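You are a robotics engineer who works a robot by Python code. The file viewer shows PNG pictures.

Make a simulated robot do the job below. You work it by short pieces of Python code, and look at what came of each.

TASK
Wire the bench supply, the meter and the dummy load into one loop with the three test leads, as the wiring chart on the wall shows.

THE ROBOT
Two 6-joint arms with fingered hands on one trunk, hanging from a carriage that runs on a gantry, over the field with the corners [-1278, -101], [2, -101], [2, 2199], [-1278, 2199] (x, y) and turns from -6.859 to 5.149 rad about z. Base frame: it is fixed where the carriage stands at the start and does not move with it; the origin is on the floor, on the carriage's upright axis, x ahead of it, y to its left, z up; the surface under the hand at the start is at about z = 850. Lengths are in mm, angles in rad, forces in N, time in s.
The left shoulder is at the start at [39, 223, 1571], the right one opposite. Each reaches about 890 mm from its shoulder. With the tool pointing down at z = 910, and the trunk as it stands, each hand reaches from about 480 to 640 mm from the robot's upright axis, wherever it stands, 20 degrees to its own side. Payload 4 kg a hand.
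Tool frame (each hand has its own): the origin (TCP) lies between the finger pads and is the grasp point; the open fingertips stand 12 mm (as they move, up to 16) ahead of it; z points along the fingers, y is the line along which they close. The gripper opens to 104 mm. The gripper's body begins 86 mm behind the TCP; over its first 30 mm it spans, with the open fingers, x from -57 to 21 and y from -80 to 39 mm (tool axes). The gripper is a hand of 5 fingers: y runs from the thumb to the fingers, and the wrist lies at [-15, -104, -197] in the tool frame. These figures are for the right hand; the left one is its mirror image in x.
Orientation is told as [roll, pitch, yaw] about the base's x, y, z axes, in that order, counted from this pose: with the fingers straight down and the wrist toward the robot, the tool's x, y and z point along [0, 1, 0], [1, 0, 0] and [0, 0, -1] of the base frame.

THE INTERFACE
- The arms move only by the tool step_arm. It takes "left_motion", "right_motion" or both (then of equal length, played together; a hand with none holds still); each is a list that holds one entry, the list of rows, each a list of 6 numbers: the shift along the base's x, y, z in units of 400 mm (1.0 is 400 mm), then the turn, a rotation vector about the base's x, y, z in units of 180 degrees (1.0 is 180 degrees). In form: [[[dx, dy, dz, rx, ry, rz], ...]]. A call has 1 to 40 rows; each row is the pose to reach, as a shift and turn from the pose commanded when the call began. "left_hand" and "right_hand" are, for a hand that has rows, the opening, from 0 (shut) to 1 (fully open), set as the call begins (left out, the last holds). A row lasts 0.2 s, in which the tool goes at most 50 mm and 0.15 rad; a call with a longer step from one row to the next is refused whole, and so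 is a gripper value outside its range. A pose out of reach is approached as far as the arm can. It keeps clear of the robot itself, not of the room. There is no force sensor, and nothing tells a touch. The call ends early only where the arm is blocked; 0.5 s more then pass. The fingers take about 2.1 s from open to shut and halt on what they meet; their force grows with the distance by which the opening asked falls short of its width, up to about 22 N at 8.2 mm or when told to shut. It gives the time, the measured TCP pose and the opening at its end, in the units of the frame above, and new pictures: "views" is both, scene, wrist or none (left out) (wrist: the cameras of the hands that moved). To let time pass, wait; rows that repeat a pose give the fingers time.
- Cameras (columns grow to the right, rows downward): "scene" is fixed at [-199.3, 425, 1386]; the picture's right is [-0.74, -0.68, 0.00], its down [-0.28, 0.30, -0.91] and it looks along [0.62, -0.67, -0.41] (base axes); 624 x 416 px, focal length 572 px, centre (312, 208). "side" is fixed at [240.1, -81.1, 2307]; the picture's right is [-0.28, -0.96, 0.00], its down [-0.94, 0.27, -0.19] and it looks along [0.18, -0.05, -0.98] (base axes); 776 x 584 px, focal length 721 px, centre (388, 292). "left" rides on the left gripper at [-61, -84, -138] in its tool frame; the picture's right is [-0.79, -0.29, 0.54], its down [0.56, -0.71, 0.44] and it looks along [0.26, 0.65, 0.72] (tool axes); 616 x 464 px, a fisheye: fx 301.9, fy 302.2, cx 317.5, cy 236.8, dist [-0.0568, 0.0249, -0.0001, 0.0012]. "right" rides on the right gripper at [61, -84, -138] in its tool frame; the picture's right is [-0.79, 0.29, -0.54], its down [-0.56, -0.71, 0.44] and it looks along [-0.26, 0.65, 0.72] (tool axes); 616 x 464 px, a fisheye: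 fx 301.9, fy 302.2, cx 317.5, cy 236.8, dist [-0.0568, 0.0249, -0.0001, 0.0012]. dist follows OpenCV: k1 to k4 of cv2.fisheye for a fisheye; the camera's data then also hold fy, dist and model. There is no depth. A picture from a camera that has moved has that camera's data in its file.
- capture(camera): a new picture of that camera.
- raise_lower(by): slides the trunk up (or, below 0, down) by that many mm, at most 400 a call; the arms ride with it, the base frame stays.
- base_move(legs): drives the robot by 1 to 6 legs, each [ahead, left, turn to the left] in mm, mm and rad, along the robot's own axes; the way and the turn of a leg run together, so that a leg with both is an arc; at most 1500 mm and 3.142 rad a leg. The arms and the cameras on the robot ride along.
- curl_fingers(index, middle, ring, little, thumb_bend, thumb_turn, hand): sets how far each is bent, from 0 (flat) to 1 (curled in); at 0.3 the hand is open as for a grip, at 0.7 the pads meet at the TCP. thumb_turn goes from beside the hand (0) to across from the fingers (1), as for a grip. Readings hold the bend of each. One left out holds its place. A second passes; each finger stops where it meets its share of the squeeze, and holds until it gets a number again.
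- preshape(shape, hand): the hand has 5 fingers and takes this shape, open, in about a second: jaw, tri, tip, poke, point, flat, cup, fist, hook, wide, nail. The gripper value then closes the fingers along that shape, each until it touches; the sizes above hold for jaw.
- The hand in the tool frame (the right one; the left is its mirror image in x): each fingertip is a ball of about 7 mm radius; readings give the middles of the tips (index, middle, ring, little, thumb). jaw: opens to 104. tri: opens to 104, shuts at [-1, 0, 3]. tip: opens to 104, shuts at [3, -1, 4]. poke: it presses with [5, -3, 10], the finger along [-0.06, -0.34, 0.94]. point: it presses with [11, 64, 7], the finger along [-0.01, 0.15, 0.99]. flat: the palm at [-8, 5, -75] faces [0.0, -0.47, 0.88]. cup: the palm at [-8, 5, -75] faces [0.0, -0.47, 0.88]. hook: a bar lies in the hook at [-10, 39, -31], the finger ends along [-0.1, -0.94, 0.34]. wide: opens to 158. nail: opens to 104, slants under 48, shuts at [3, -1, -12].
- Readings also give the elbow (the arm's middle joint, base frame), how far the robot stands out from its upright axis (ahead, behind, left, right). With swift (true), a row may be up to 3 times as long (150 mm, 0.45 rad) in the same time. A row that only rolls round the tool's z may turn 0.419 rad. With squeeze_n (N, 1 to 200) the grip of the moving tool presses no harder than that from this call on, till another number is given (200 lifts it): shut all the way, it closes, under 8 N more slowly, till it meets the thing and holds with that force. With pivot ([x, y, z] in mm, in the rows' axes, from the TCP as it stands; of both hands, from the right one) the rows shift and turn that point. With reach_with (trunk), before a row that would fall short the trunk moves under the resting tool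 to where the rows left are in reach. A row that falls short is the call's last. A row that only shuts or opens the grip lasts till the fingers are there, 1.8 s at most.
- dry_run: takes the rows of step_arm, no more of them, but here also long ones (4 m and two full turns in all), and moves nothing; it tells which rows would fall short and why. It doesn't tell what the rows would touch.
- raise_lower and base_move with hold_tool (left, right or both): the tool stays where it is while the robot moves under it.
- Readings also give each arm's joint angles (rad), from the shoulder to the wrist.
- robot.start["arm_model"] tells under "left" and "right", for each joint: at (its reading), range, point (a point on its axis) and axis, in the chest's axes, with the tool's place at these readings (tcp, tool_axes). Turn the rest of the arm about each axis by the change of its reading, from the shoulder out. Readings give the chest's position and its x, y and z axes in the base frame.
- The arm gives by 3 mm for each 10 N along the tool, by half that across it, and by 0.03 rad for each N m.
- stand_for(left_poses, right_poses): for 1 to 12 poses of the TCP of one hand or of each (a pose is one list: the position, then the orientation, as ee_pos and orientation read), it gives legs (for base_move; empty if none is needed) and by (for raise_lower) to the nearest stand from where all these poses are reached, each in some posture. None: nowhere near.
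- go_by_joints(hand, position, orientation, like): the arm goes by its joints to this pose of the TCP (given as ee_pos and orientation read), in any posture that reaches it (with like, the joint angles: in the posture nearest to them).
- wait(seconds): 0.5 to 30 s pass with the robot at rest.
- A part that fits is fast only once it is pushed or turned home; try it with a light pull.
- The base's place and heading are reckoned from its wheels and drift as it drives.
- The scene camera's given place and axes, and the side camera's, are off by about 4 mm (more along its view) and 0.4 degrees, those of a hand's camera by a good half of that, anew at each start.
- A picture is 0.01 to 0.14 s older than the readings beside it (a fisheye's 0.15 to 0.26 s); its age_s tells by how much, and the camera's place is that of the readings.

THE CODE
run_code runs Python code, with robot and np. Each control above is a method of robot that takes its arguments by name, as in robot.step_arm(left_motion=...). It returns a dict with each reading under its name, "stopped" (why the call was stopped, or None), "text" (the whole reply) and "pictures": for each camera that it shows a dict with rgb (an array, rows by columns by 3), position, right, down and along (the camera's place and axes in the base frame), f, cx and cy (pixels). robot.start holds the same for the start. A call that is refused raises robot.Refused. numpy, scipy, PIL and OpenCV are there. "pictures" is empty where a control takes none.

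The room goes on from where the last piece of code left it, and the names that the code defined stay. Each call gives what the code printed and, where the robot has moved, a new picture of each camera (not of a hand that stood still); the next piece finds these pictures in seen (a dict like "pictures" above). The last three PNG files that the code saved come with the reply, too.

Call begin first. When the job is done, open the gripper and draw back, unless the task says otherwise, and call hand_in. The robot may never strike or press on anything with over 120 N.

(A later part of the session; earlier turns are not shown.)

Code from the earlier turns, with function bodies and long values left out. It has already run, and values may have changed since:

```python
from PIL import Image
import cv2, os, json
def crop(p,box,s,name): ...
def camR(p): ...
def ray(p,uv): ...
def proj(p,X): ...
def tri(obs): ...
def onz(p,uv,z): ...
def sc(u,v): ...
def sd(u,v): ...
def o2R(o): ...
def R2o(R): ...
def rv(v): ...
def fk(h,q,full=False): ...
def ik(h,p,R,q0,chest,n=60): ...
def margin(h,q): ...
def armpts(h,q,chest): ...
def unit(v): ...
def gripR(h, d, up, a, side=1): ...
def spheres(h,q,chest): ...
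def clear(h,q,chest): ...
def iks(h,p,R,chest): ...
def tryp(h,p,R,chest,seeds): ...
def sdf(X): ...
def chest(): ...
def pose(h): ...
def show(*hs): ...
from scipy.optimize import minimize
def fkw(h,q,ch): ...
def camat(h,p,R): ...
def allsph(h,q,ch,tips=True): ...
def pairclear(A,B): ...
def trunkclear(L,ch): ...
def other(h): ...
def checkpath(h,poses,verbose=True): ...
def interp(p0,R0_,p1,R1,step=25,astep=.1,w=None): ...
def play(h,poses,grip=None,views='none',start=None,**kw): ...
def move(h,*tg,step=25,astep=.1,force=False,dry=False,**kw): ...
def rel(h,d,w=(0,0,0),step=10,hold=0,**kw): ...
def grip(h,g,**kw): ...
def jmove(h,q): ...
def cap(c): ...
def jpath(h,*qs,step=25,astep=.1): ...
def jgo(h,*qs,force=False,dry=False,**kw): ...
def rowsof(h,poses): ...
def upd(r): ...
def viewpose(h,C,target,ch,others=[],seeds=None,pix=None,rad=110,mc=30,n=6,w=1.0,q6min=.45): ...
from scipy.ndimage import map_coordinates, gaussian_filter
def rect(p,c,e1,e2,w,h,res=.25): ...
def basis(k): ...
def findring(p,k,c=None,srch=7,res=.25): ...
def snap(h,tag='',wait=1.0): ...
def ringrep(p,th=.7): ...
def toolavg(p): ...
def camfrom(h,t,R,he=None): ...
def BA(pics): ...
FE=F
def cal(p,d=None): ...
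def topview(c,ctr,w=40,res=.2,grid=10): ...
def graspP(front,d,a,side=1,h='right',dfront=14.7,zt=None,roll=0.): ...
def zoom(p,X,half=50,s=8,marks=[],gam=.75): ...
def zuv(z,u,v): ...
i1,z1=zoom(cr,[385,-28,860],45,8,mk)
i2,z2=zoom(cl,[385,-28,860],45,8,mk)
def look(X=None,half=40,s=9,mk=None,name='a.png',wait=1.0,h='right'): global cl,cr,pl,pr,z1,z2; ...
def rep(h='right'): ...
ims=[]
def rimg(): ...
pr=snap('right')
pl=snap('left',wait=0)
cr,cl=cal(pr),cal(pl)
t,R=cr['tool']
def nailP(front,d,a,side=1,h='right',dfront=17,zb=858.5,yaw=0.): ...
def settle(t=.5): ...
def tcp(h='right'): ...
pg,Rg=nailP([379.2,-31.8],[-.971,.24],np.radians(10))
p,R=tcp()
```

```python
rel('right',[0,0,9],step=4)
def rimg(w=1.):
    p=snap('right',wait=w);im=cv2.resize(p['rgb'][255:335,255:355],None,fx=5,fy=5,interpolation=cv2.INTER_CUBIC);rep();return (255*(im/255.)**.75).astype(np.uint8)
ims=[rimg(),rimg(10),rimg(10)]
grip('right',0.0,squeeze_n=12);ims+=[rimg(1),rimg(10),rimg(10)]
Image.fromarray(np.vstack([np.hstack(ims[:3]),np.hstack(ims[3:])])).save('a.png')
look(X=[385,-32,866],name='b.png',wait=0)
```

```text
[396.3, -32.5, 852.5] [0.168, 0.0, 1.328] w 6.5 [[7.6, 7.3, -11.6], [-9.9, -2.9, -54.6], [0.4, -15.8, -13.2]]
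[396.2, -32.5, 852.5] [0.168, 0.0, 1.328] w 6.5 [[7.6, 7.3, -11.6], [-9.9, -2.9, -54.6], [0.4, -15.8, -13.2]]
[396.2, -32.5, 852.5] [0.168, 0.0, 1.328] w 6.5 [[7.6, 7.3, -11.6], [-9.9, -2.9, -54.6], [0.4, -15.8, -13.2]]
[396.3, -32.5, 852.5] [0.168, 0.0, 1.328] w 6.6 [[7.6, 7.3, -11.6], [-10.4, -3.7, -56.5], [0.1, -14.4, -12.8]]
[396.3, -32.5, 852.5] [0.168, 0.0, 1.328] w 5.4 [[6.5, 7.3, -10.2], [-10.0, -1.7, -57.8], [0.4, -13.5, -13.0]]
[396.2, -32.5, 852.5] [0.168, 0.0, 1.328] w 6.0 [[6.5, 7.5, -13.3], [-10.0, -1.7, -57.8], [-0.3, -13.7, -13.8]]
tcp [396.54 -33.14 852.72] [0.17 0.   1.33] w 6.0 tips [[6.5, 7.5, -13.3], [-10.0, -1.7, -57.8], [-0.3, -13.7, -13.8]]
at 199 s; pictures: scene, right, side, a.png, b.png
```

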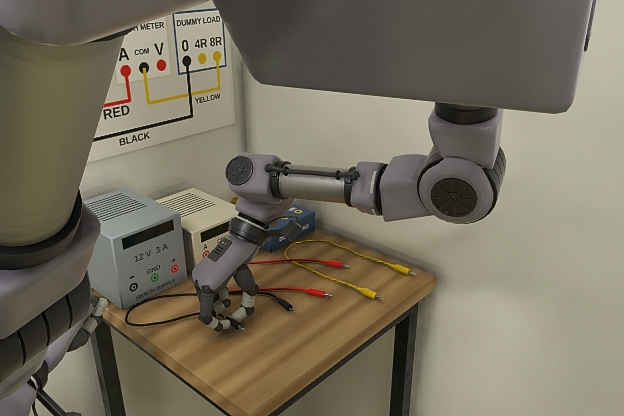

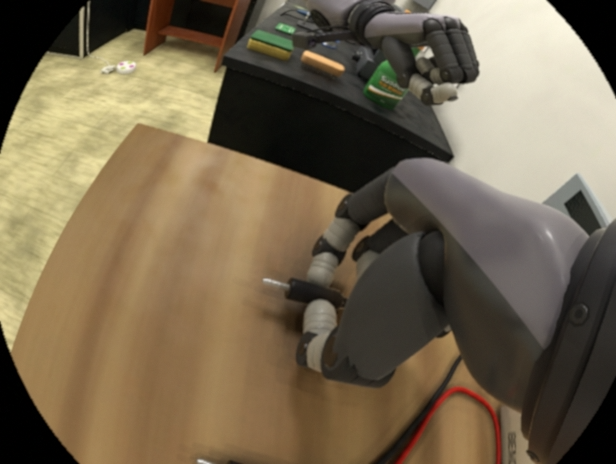

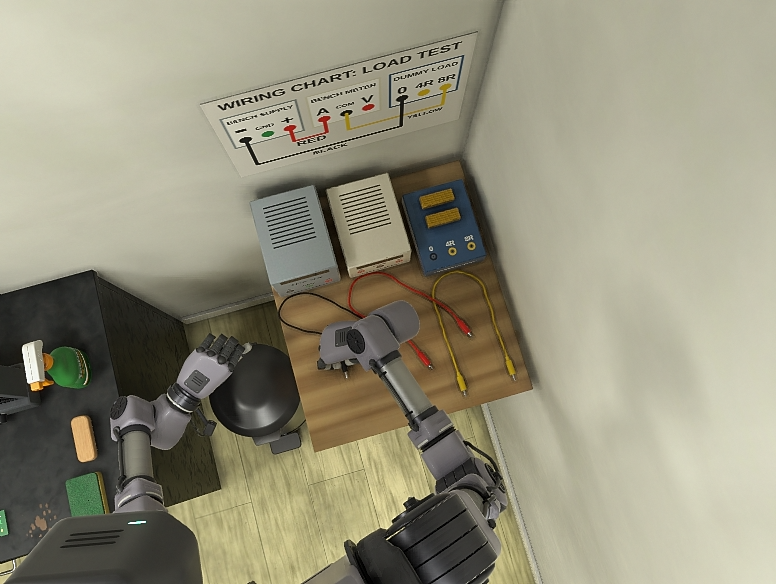

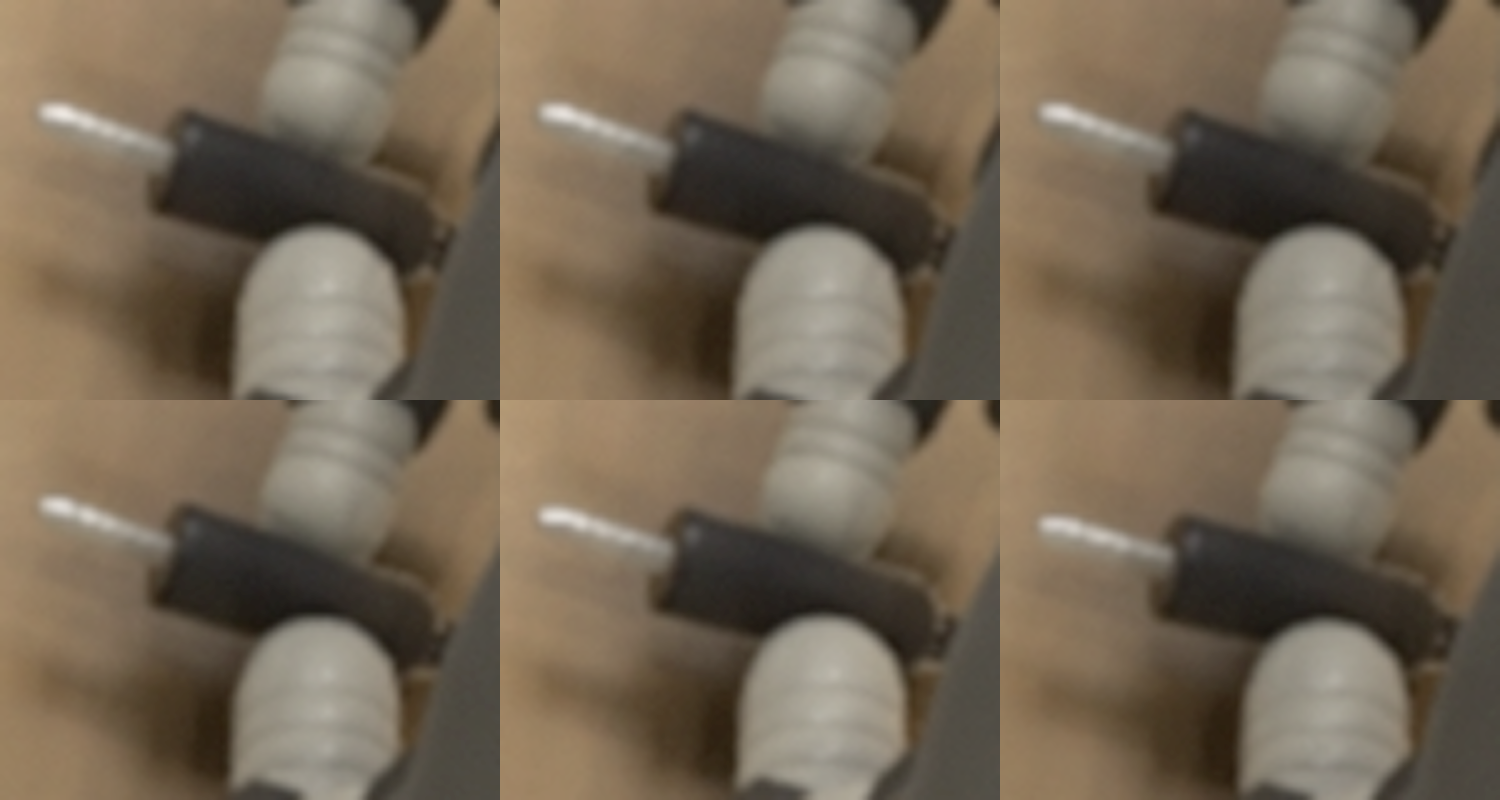

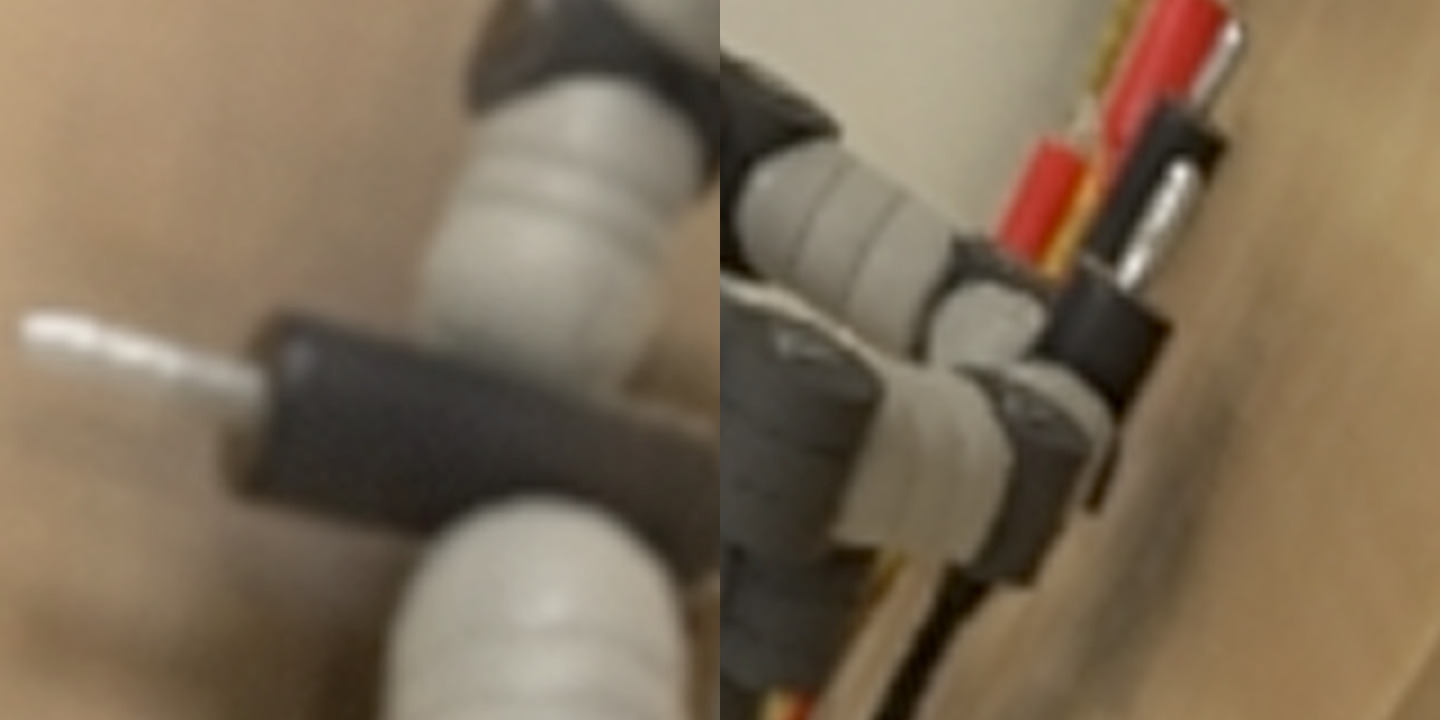

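```python
grip('right',0.0,squeeze_n=6)
RB,RP,LB,LP=5.4,2.0,26.,13.5
def plugedges(c,F,d,sb=(-24,-1)):
    out=[]
    def side(s,r,w):
        X=F+d*s;v=unit(X-c['position']);n=unit(np.cross(d,v))
        for sg in(1,-1):out.append((X+sg*n*r,sg*n,w))
    for s in np.arange(sb[0],sb[1]+.1,1.5):side(s,RB,1.)
    for s in np.arange(1.5,LP-1.9,1.25):side(s,RP,1.)
    X=F+d*(LP-RP);v=unit(X-c['position']);n=unit(np.cross(d,v));m=np.cross(v,n);m*=np.sign(m@d)
    for t in np.linspace(-1.1,1.1,5):e=np.cos(t)*m+np.sin(t)*n;out.append((X+e*RP,e,1.))
    m2=np.cross(d,n);m2*=np.sign(m2@m) if abs(m2@m)>1e-6 else 1
    for t in(-1.2,-.95,-.7,.7,.95,1.2):e=np.cos(t)*m2+np.sin(t)*n;out.append((F+e*RB,d,1.5))
    return np.array([o[0] for o in out]),np.array([o[1] for o in out]),np.array([o[2] for o in out])
def prep(c):
    if 'gx' not in c:
        im=np.sqrt(c['rgb'].astype(np.float32));
        big=cv2.resize(im,None,fx=3,fy=3,interpolation=cv2.INTER_CUBIC);big=cv2.GaussianBlur(big,(0,0),1.5)
        c['gx']=cv2.Sobel(big,cv2.CV_32F,1,0,ksize=3)*3/8;c['gy']=cv2.Sobel(big,cv2.CV_32F,0,1,ksize=3)*3/8
def edgescore(c,F,d,sb=(-24,-1)):
    prep(c);X,N,W=plugedges(c,F,d,sb);uv=proj(c,X);n=proj(c,X+N*.1)-uv;n/=np.linalg.norm(n,axis=1)[:,None]+1e-9
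    co=[(uv[:,1]+.5)*3-.5,(uv[:,0]+.5)*3-.5]
    g=np.stack([map_coordinates(c['gx'][...,k],co,order=1)*n[:,0]+map_coordinates(c['gy'][...,k],co,order=1)*n[:,1] for k in range(3)],1)
    return (np.sqrt(np.linalg.norm(g,axis=1)+.05)*W).sum()/W.sum()
def fitplug(cs,F0,d0,sbs=None,tries=6,spread=1.0):
    sbs=sbs or[(-24,-1)]*len(cs);d0=unit(d0);e1=unit(np.cross(d0,[.1,.2,1]));e2=np.cross(d0,e1)
    def un(x):return np.array(F0)+x[:3],unit(d0+(x[3]*e1+x[4]*e2)/12)
    f=lambda x:-sum(edgescore(c,*un(x),sb) for c,sb in zip(cs,sbs))+1e-3*x@x
    rs=np.random.RandomState(1);best=None
    for i in range(tries):
        x0=rs.randn(5)*spread*(i>0)
        r=minimize(f,x0,method='Nelder-Mead',options=dict(initial_simplex=x0+np.vstack([np.zeros(5),np.eye(5)*.7]),xatol=.02,fatol=1e-4))
        if best is None or r.fun<best.fun:best=r
    return (*un(best.x),best.fun)
def overlay(F,d,X=None,half=40,s=9,name='a.png',extra=[],cs=None):
    global z1,z2
    ims=[];zs=[]
    for c in cs or(cr,cl):
        im,z=zoom(c,F if X is None else X,half,s,extra);zs.append(z)
        for q in (proj(c,plugedges(c,F,d)[0])-z[:2])*s:cv2.circle(im,(int(round(q[0])),int(round(q[1]))),2,(0,255,255),-1)
        ims.append(im)
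    z1,z2=zs[0],zs[-1]
    Image.fromarray(np.hstack(ims)).save(name)
tp=tri([(cr,zuv(z1,20,332)),(cl,zuv(z2,470,162))]);fr=tri([(cr,zuv(z1,255,400)),(cl,zuv(z2,403,292))]);print(tp,fr)
look(wait=1)
F,d,sc_=fitplug([cr,cl],fr[0],tp[0]-fr[0],[(-24,-1),(-8,-1)]);t,R=cr['tool'];Ft,dt=R.T@(F-t),R.T@d;print(F,d,sc_,Ft,dt)
overlay(F,d)
```

```text
(array([363.57, -36.2 , 865.62]), [[-2.8, -0.5], [-0.9, 1.2]]) (array([378.02, -36.42, 865.51]), [[-2.0, -0.2], [-0.8, 0.7]])
tcp [396.59 -33.14 852.72] [0.17 0.   1.33] w 5.4 tips [[7.1, 7.6, -11.1], [-9.5, -3.0, -54.8], [-0.1, -13.9, -13.8]]
[377.03 -35.4  864.35] [-1.    0.    0.03] -2.7214250898617087 [20.13 -6.91 -8.37] [ 0.96 -0.24  0.13]
at 200 s; pictures: scene, side, a.png
```

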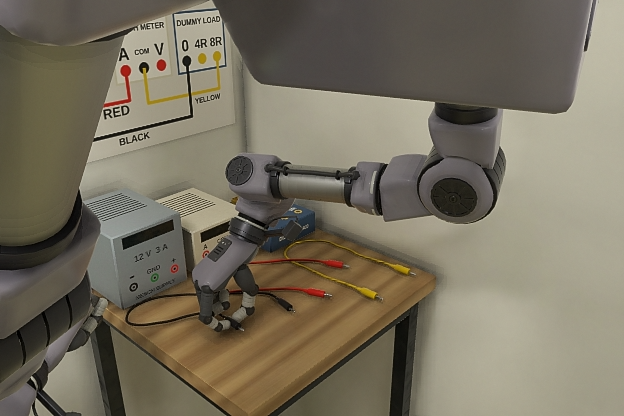

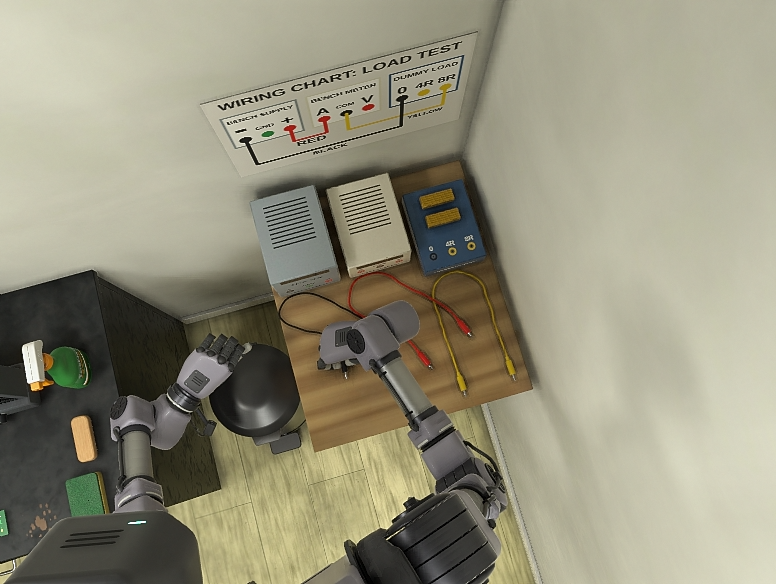

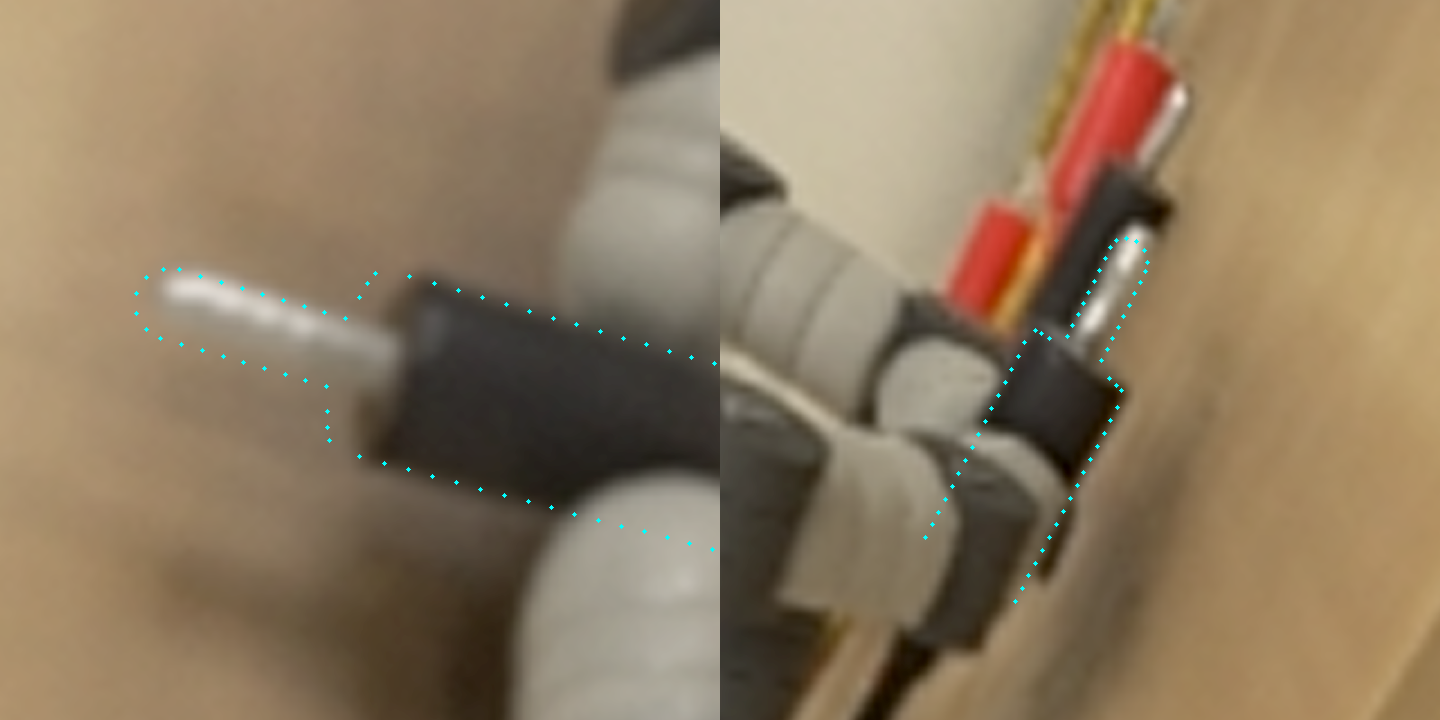

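```python
def fitplug(cs,F0,d0,sbs=None,tries=5,spread=1.0):
    sbs=sbs or[(-24,-1)]*len(cs);d0=unit(d0);e1=unit(np.cross(d0,[.1,.2,1]));e2=np.cross(d0,e1)
    def un(x,i=None):
        d=unit(d0+(x[3]*e1+x[4]*e2)/12);F=np.array(F0)+x[:3]
        return (F+d*x[5]*(0 if i is None else(1 if i else -1))),d
    f=lambda x:-sum(edgescore(c,*un(x,i),sb) for i,(c,sb) in enumerate(zip(cs,sbs)))+1e-3*x@x
    rs=np.random.RandomState(1);best=None
    for i in range(tries):
        x0=rs.randn(6)*spread*(i>0)
        r=minimize(f,x0,method='Nelder-Mead',options=dict(initial_simplex=x0+np.vstack([np.zeros(6),np.eye(6)*.7]),xatol=.02,fatol=1e-4))
        if best is None or r.fun<best.fun:best=r
    global FIT;FIT=[un(best.x,i) for i in range(len(cs))]
    print('  fit score %.2f axial split %.1f'%(best.fun,2*best.x[5]))
    return un(best.x)
def overlay(X=None,half=40,s=9,name='a.png',extra=[],cs=None):
    global z1,z2
    ims=[];zs=[]
    for c,(F,d) in zip(cs or(cr,cl),FIT):
        im,z=zoom(c,F if X is None else X,half,s,extra);zs.append(z)
        for q in (proj(c,plugedges(c,F,d)[0])-z[:2])*s:cv2.circle(im,(int(round(q[0])),int(round(q[1]))),2,(0,255,255),-1)
        ims.append(im)
    z1,z2=zs[0],zs[-1]
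    Image.fromarray(np.hstack(ims)).save(name)
LP=14.
F,d=fitplug([cr,cl],F,d,[(-24,-1),(-8,-1)]);Ft,dt=R.T@(FIT[0][0]-t),R.T@d;print(Ft,dt);overlay()
def plugR(dt,D,up):
    ut=np.array([0,0,-1.]);ut=unit(ut-dt*(ut@dt));D=unit(D);up=np.array(up,float);up=unit(up-D*(up@D))
    return np.array([D,up,np.cross(D,up)]).T@np.array([dt,ut,np.cross(dt,ut)])
def plugP(Fw,D,up):
    R=plugR(dt,D,up);return np.array(Fw,float)-R@Ft,R
def upr(r): return np.array([0,-np.sin(r),np.cos(r)])
X_=np.array([1.,0,0]);ROLL=.6
way=[(pose('right')[0]+[0,0,55],None)]
for k,(ang,Fw,r) in enumerate([(135,[385,-15,920],.1),(90,[410,10,920],.25),(45,[450,25,915],.45),(0,[480,30,905],ROLL)]):
    D=np.array([np.cos(np.radians(ang)),np.sin(np.radians(ang)),0]);way.append(plugP(Fw,D,rv(D*r)@[0,0,1]))
way.append(plugP(FE['S-']-[60,0,0],X_,upr(ROLL)))
move('right',*way,dry=True)
print(robot.dry_run(right_motion=rowsof('right',[(w[0],pose('right')[1] if w[1] is None else w[1]) for w in way]))['text'])
```

```text
fit score -2.89 axial split 2.9
[18.4  -6.39 -8.66] [ 0.96 -0.23  0.15]
  path right: n 38 err 0.0398 margin 0.00 clear 35 arms 73 dq 0.10 [ 0.12 -0.15  0.    1.42 -0.17 -1.57  2.17]
right hand would fall short: row 4, 5, 6 (row 4: the arm would meet the robot's body; short by 34.0 mm and 0.785 rad; another posture of the arm reaches the last pose; with reach_with the robot looks for a place from which the rows are in reach)
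right fingertips at the last pose, as now bent (base frame): [[488.0, 19.0, 882.0], [467.0, 8.0, 923.0], [450.0, 11.0, 930.0], [436.0, 14.0, 937.0], [487.0, 37.0, 896.0]]
at 200 s; pictures: scene, side, a.png
```

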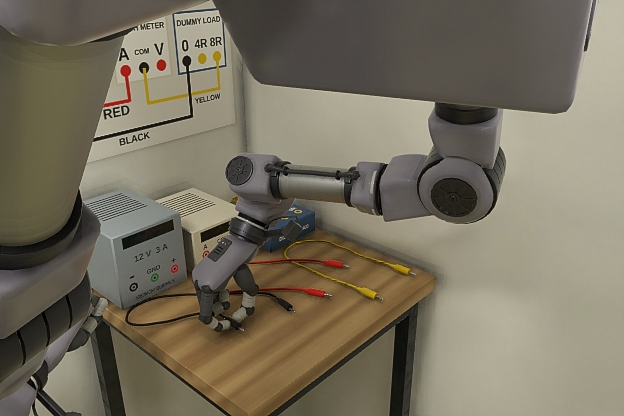

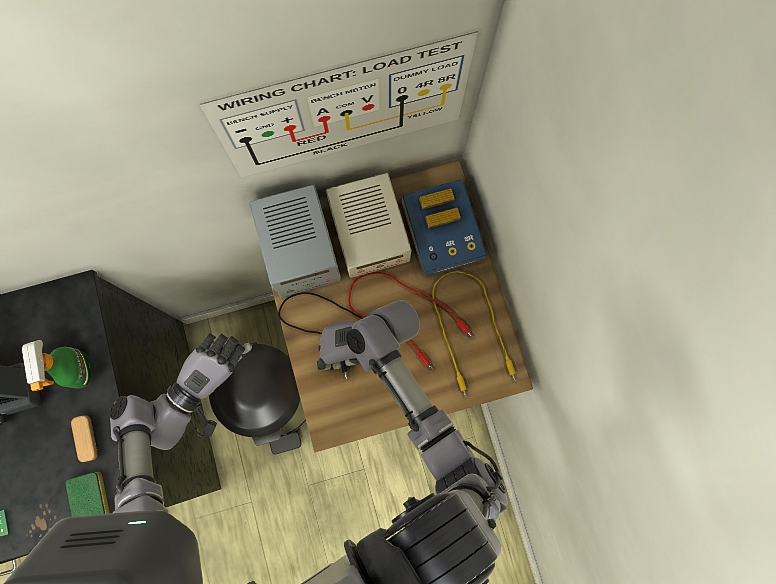

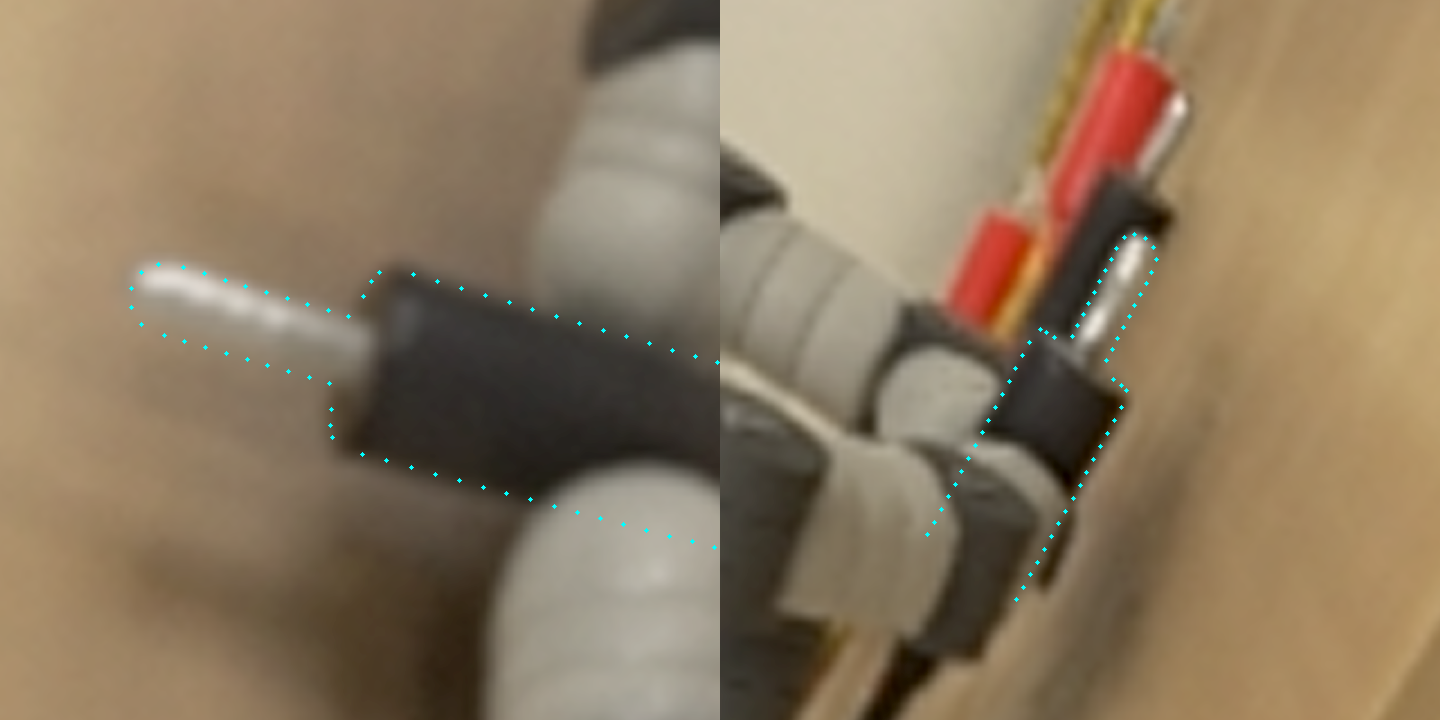

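```python
ROLL=.7
way=[(pose('right')[0]+[0,0,55],None)]
for k,(ang,Fw,r) in enumerate([(135,[385,-30,920],.1),(90,[415,-30,920],.25),(45,[455,-30,915],.5),(0,[490,-10,905],ROLL)]):
    D=np.array([np.cos(np.radians(ang)),np.sin(np.radians(ang)),0]);way.append(plugP(Fw,D,rv(D*r)@[0,0,1]))
way.append(plugP(FE['S-']-[60,0,0],X_,upr(ROLL)))
def dry(h,way):
    ok=move(h,*way,dry=True);R=pose(h)[1];W=[]
    for w in way:R=R if w[1] is None else w[1];W.append((w[0],R))
    t=robot.dry_run(**{h+'_motion':rowsof(h,W)})['text'].split('\n')[0];print(t);return ok and 'short' not in t
if dry('right',way+[plugP(FE['S-'],X_,upr(ROLL))]):
    move('right',*way,step=20,astep=.1)
    look();t,R=cr['tool'];ringrep(pr);ringrep(pl)
    F,d=fitplug([cr,cl],t+R@Ft,R@dt,[(-24,-1),(-10,-1)]);print(F,d,R.T@(FIT[0][0]-t),R.T@d);overlay()
```

```text
path right: n 42 err 0.0000 margin 0.09 clear -3 arms 82 dq 0.10 [ 0.28 -0.06  0.    1.23  0.02 -1.51  2.16]
every row is in reach
at 200 s; pictures: scene, side
```

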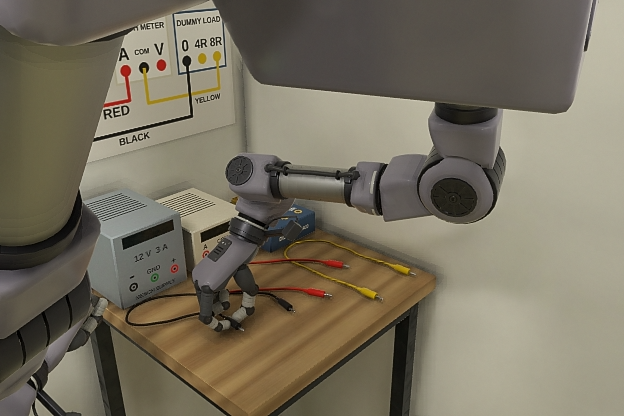

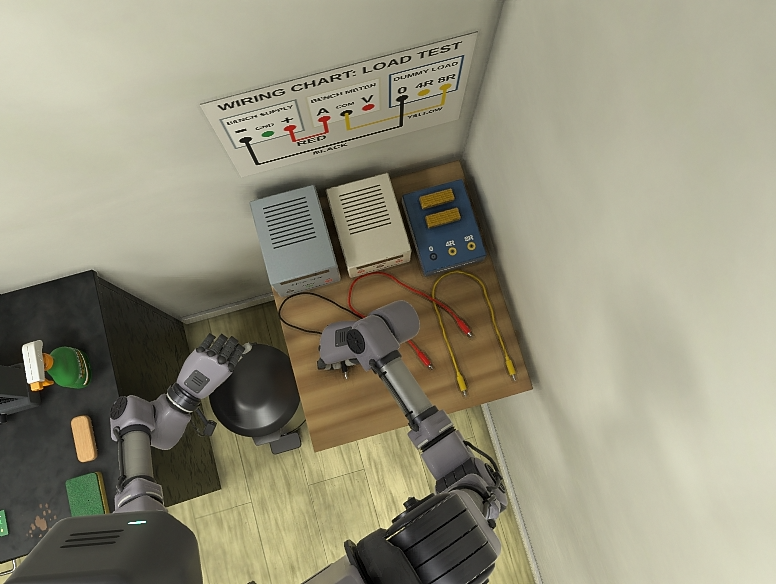

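```python
move('right',*way,step=20,astep=.1)
look();t,R=cr['tool'];ringrep(pr);ringrep(pl)
F,d=fitplug([cr,cl],t+R@Ft,R@dt,[(-24,-1),(-10,-1)]);print(F,d,R.T@(FIT[0][0]-t),R.T@d);overlay()
```

```text
path right: n 40 err 0.0000 margin 0.09 clear 32 arms 82 dq 0.10 [ 0.1  -0.11  0.    1.46 -0.03 -1.56  2.15]
  off [-0.62  0.64  1.12] [-0.21 -0.34 -0.22]
tcp [483.9   35.61 878.44] [-0.04  0.71 -1.87] w 5.5 tips [[6.8, 6.8, -11.1], [-9.5, -3.0, -54.8], [-0.1, -13.2, -13.1]]
right S-(2.5,-7.6|0.79)
left S-(3.0,-1.2|0.96) SG(3.2,-1.3|0.90)
  fit score -2.56 axial split -1.3
[501.22  30.29 888.72] [ 1.    0.01 -0.01] [18.43 -6.9  -8.37] [ 0.96 -0.23  0.17]
at 210 s; pictures: scene, right, side, a.png
```

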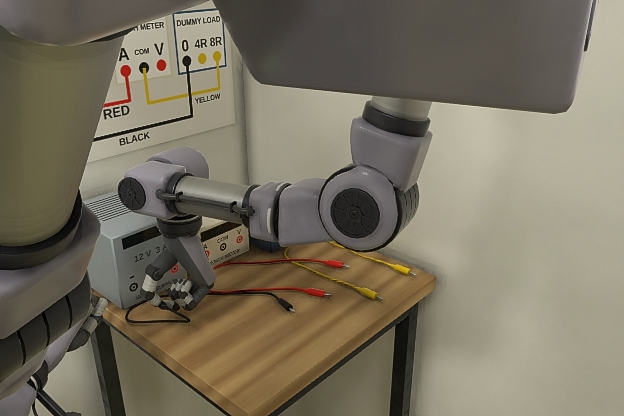

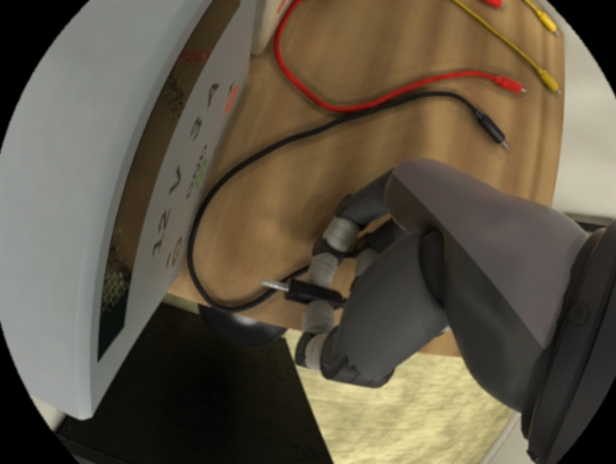

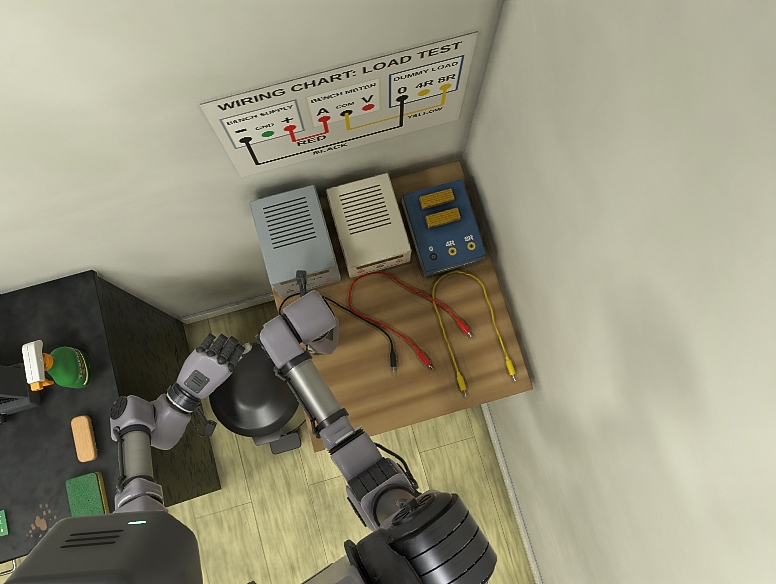

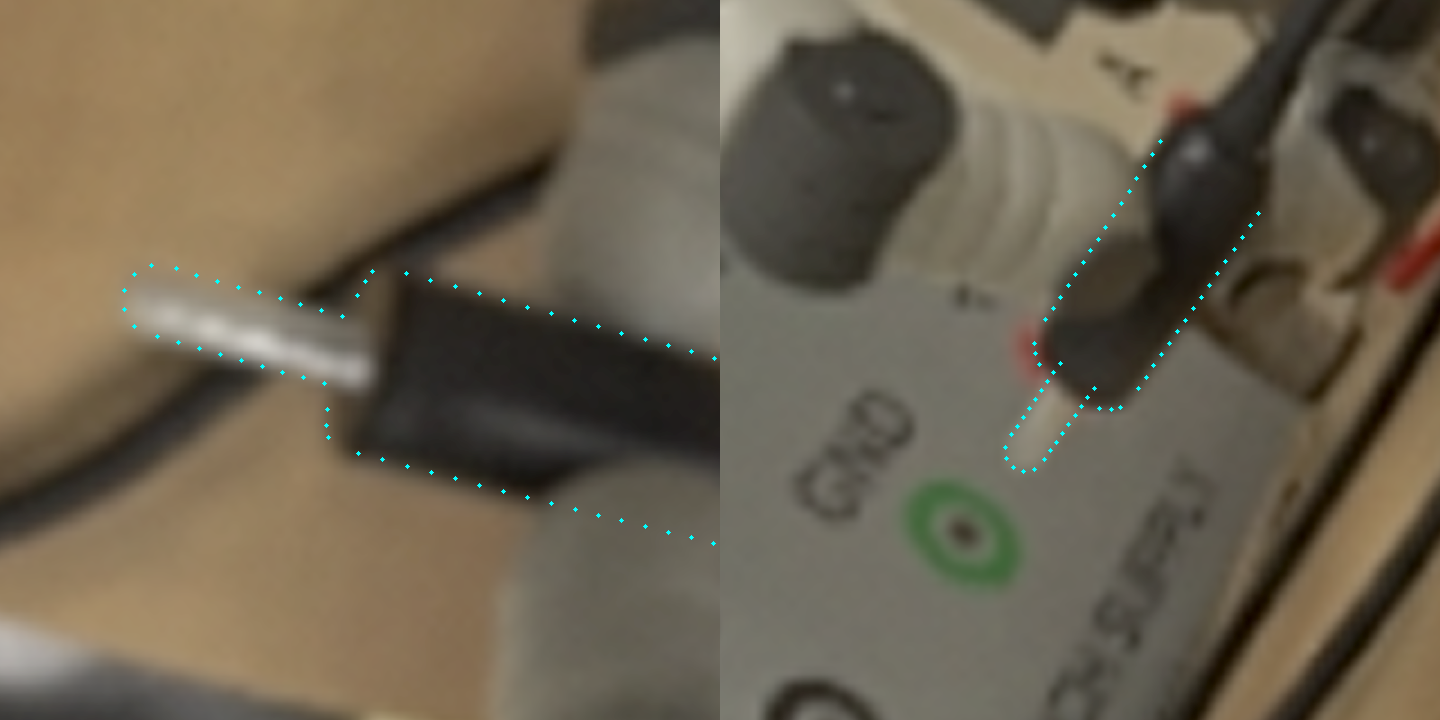

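```python
def register(c,k,tgt=None,it=2,th=.6,srch=9):
    # shift camera so that ring k is seen where FE says; returns shift
    tot=np.zeros(3);f=None
    for i in range(it):
        f=findring(c,k,srch=srch if i==0 else 4)
        if f is None or f['score']<th: return None,f
        o,dd=ray(c,f['uv']);v=FE[k]-o;sh=v-dd*(v@dd);c['position']=c['position']+sh;tot+=sh
    return tot,f
vis=[]
for nm,c in(('r',cr),('l',cl)):
    sh,f=register(c,'S-');print(nm,sh,f['score'],c['position']);vis.append(f['vis'])
    for k in('SG','S+'):
        f=findring(c,k,srch=4)
        if f:print(k,f['off'],f['score']);vis.append(f['vis'])
Image.fromarray(np.hstack(vis)).resize((len(vis)*242,242)).save('b.png')
F,d=fitplug([cr,cl],F,d,[(-24,-1),(-10,-1)],spread=2);print(F-FE['S-'],d,'tip',F+d*LP-FE['S-']);overlay(X=FE['S-']-[35,0,0],half=72,s=5,extra=[FE['S-']-[k,0,0] for k in(0,10,20,30,40)])
```

```text
r [ 0.36 -0.11  0.03] 0.7687404751777649 [ 539.18   -8.17 1035.44]
SG [-0.06 -0.07] 0.7219561338424683
S+ [0.07 0.07] 0.7264471054077148
l [1.23 1.23 0.13] 0.9688885807991028 [354.7  236.09 896.27]
SG [ 0.02 -0.  ] 0.9060351848602295
S+ [2.83 1.64] 0.6144781708717346
  fit score -2.56 axial split 2.1
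[-60.39   0.57   1.5 ] [ 1.    0.01 -0.01] tip [-46.39   0.69   1.38]
at 210 s; pictures: b.png, a.png
```

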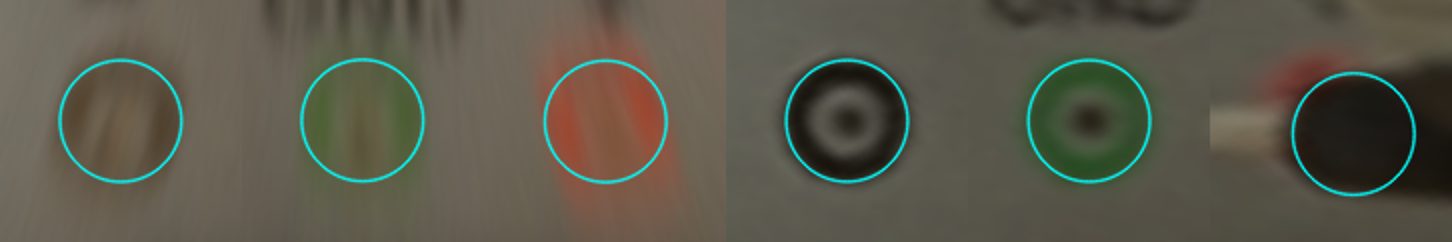

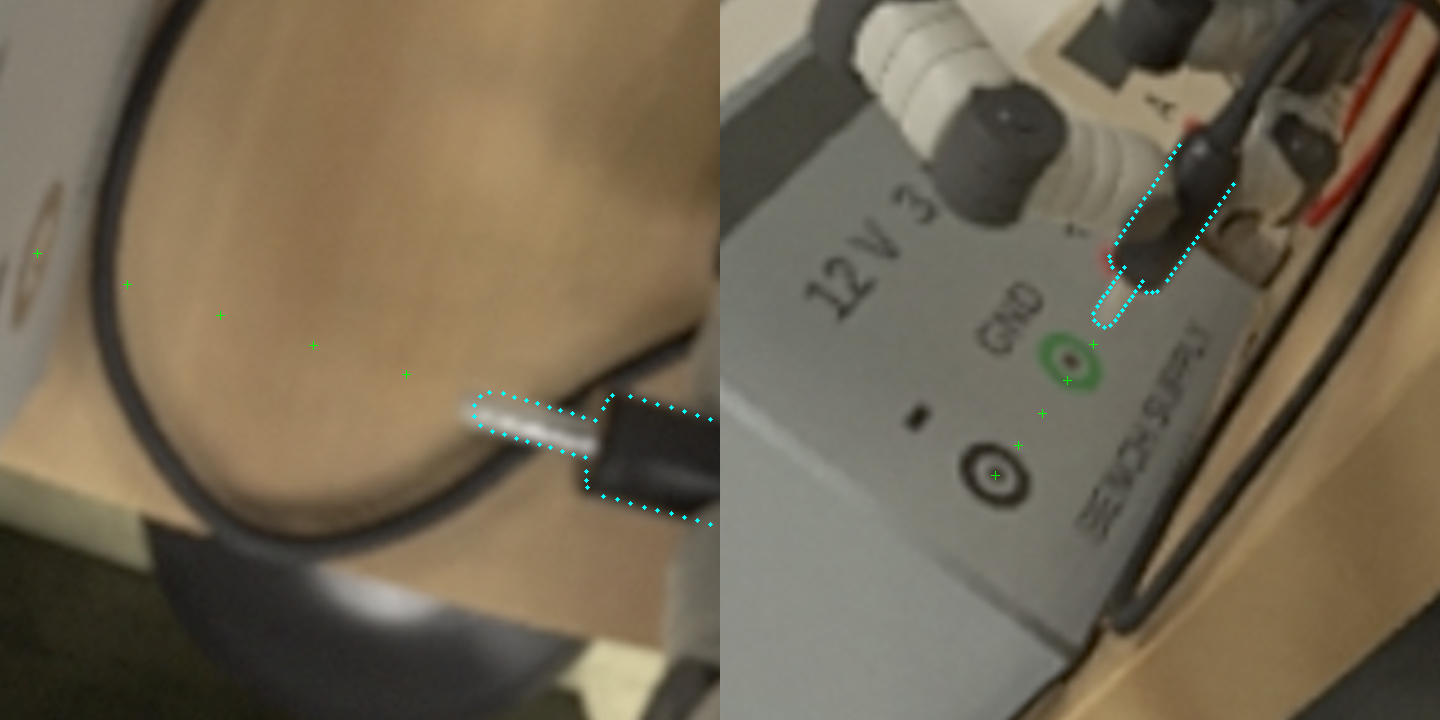

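```python
crA,clA=cr,cl;tA=cr['tool'];FA=F.copy();dA=d.copy()
FtA=R.T@(FIT[0][0]-t)
rel('right',[41,-.7,-1.4],step=10)
look();t,R=cr['tool'];print(t-tA[0])
sh,f=register(cl,'S-');print(sh,f['score'])
F,d=fitplug([cr,cl],FA+[41,-.7,-1.4],dA,[(-24,-1),(-10,-1)]);print(F-FE['S-'],d,'tip',F+d*LP-FE['S-']);overlay(X=FE['S-']-[12,0,0],half=36,s=10,extra=[FE['S-']-[k,0,0] for k in(0,)])
Image.fromarray(pl['rgb']).resize((1232,928),Image.LANCZOS).save('b.png')
```

```text
tcp [524.27  33.14 876.84] [-0.04  0.71 -1.87] w 5.5 tips [[6.8, 6.8, -11.1], [-9.5, -3.0, -54.8], [-0.1, -13.2, -13.1]]
[40.37 -2.47 -1.6 ]
[1.3  1.3  0.14] 0.9142542481422424
  fit score -1.43 axial split 6.6
[-22.26  -0.8    0.18] [ 1.    0.05 -0.02] tip [-8.28 -0.03 -0.06]
at 212 s; pictures: scene, right, side, a.png, b.png
```

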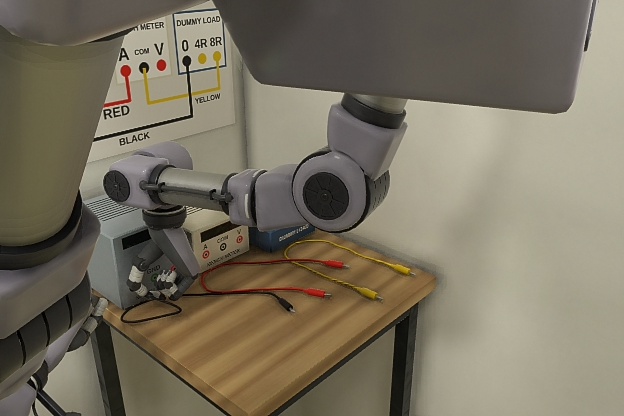

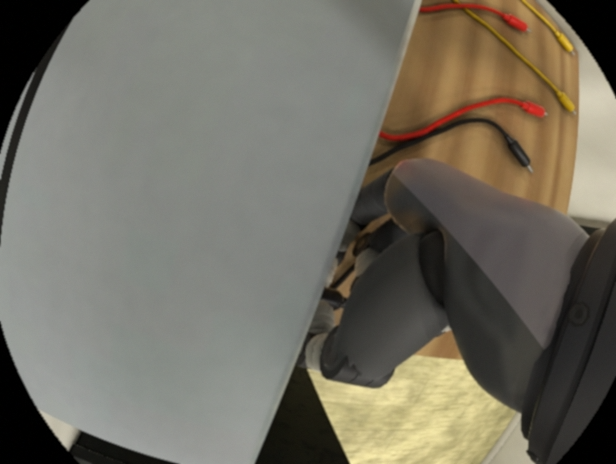

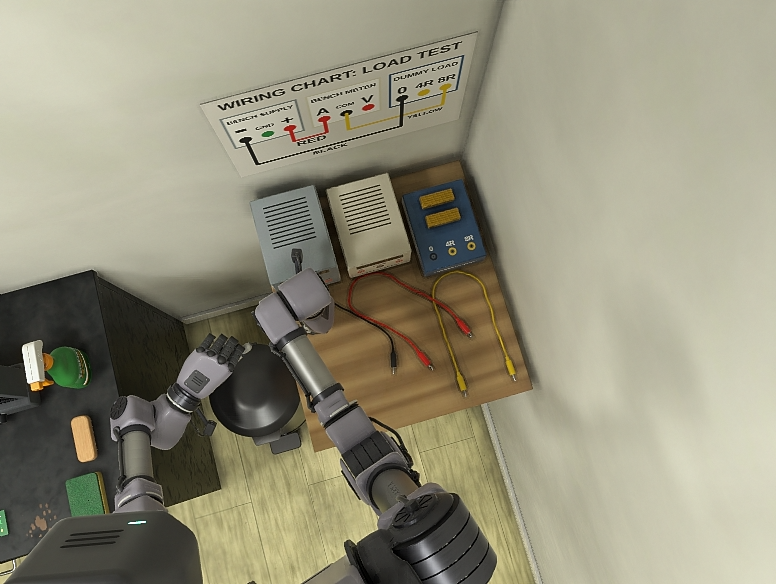

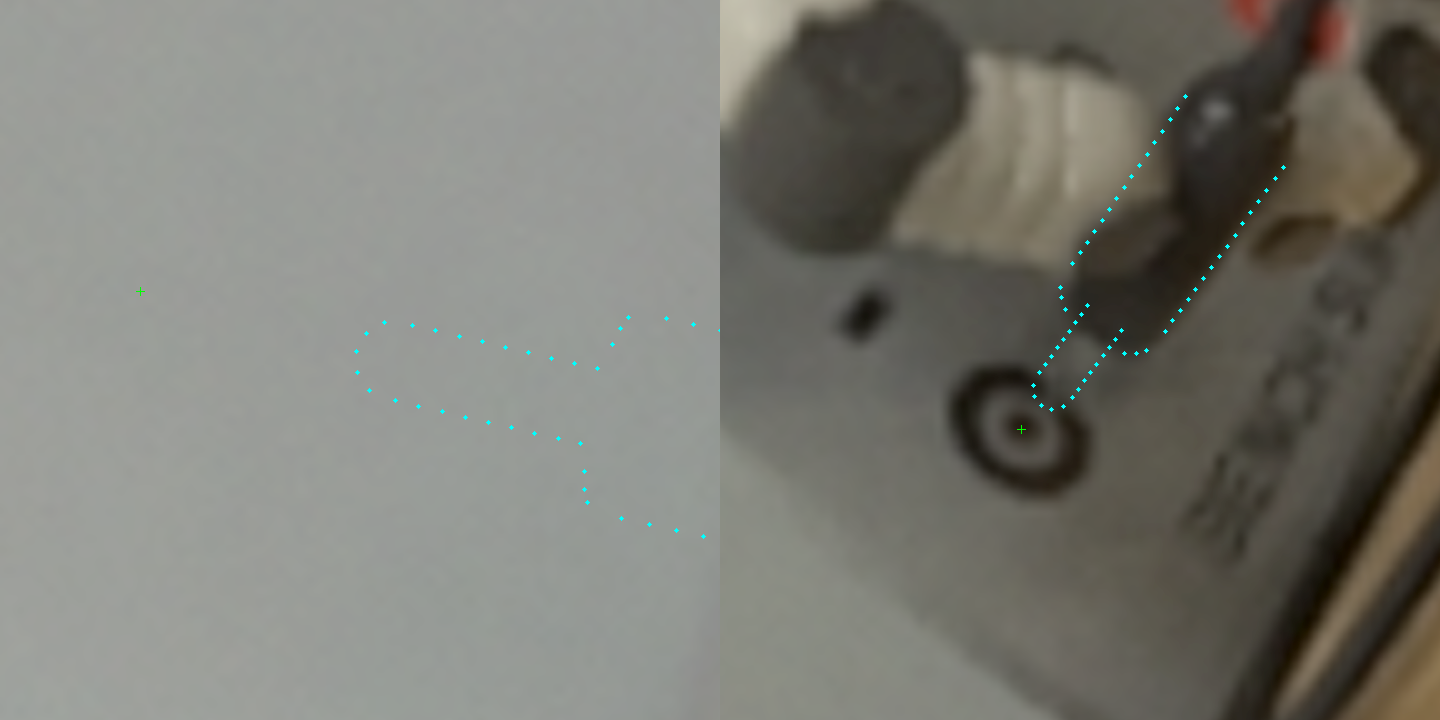

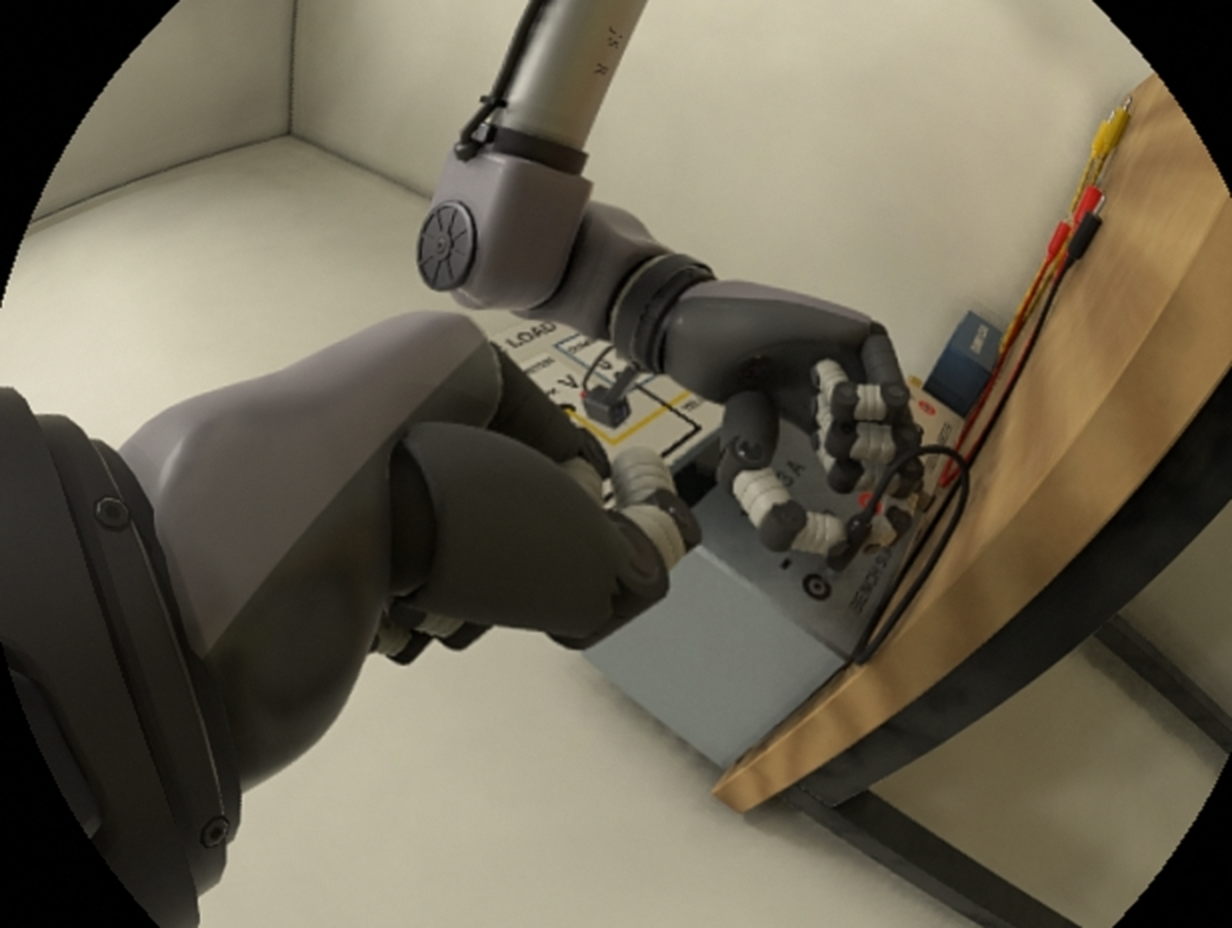

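```python
def vimg(X,h='left',half=26,s=8,w=.6,txt=''):
    p=snap(h,wait=w);c=cal(p);im,z=zoom(c,X,half,s,gam=.6);cv2.putText(im,txt,(5,20),0,.6,(0,255,255),2);return im
def grid(ims,n=3,name='a.png'):
    ims=list(ims)
    while len(ims)%n:ims.append(np.zeros_like(ims[0]))
    Image.fromarray(np.vstack([np.hstack(ims[i:i+n]) for i in range(0,len(ims),n)])).save(name)
Xv=FE['S-']-[12,0,0];ims=[vimg(Xv,w=0,txt='0')];tot=0
for dx in(3,2,2,2,2):
    rel('right',[dx,0.4 if tot==0 else 0,0]);tot+=dx;ims.append(vimg(Xv,txt=str(tot)));rep()
grid(ims)
```

```text
[528.9, 33.9, 877.4] [-0.041, 0.709, -1.872] w 5.5 [[6.8, 6.8, -11.1], [-9.5, -3.0, -54.8], [-0.1, -13.2, -13.1]]
[529.9, 32.7, 875.9] [-0.041, 0.709, -1.872] w 5.5 [[6.8, 6.8, -11.1], [-9.5, -3.0, -54.8], [-0.1, -13.2, -13.1]]
[531.3, 35.0, 875.9] [-0.039, 0.709, -1.872] w 5.5 [[6.8, 6.8, -11.1], [-9.5, -3.0, -54.8], [-0.1, -13.2, -13.1]]
[532.9, 34.2, 876.0] [-0.039, 0.709, -1.872] w 5.9 [[6.9, 7.6, -12.5], [-9.5, -3.0, -54.8], [-0.1, -13.2, -13.1]]
[535.7, 33.7, 875.9] [-0.041, 0.709, -1.872] w 6.1 [[6.9, 7.6, -12.5], [-10.0, -2.2, -58.0], [-0.1, -13.2, -13.1]]
at 218 s; pictures: scene, right, side, a.png
```

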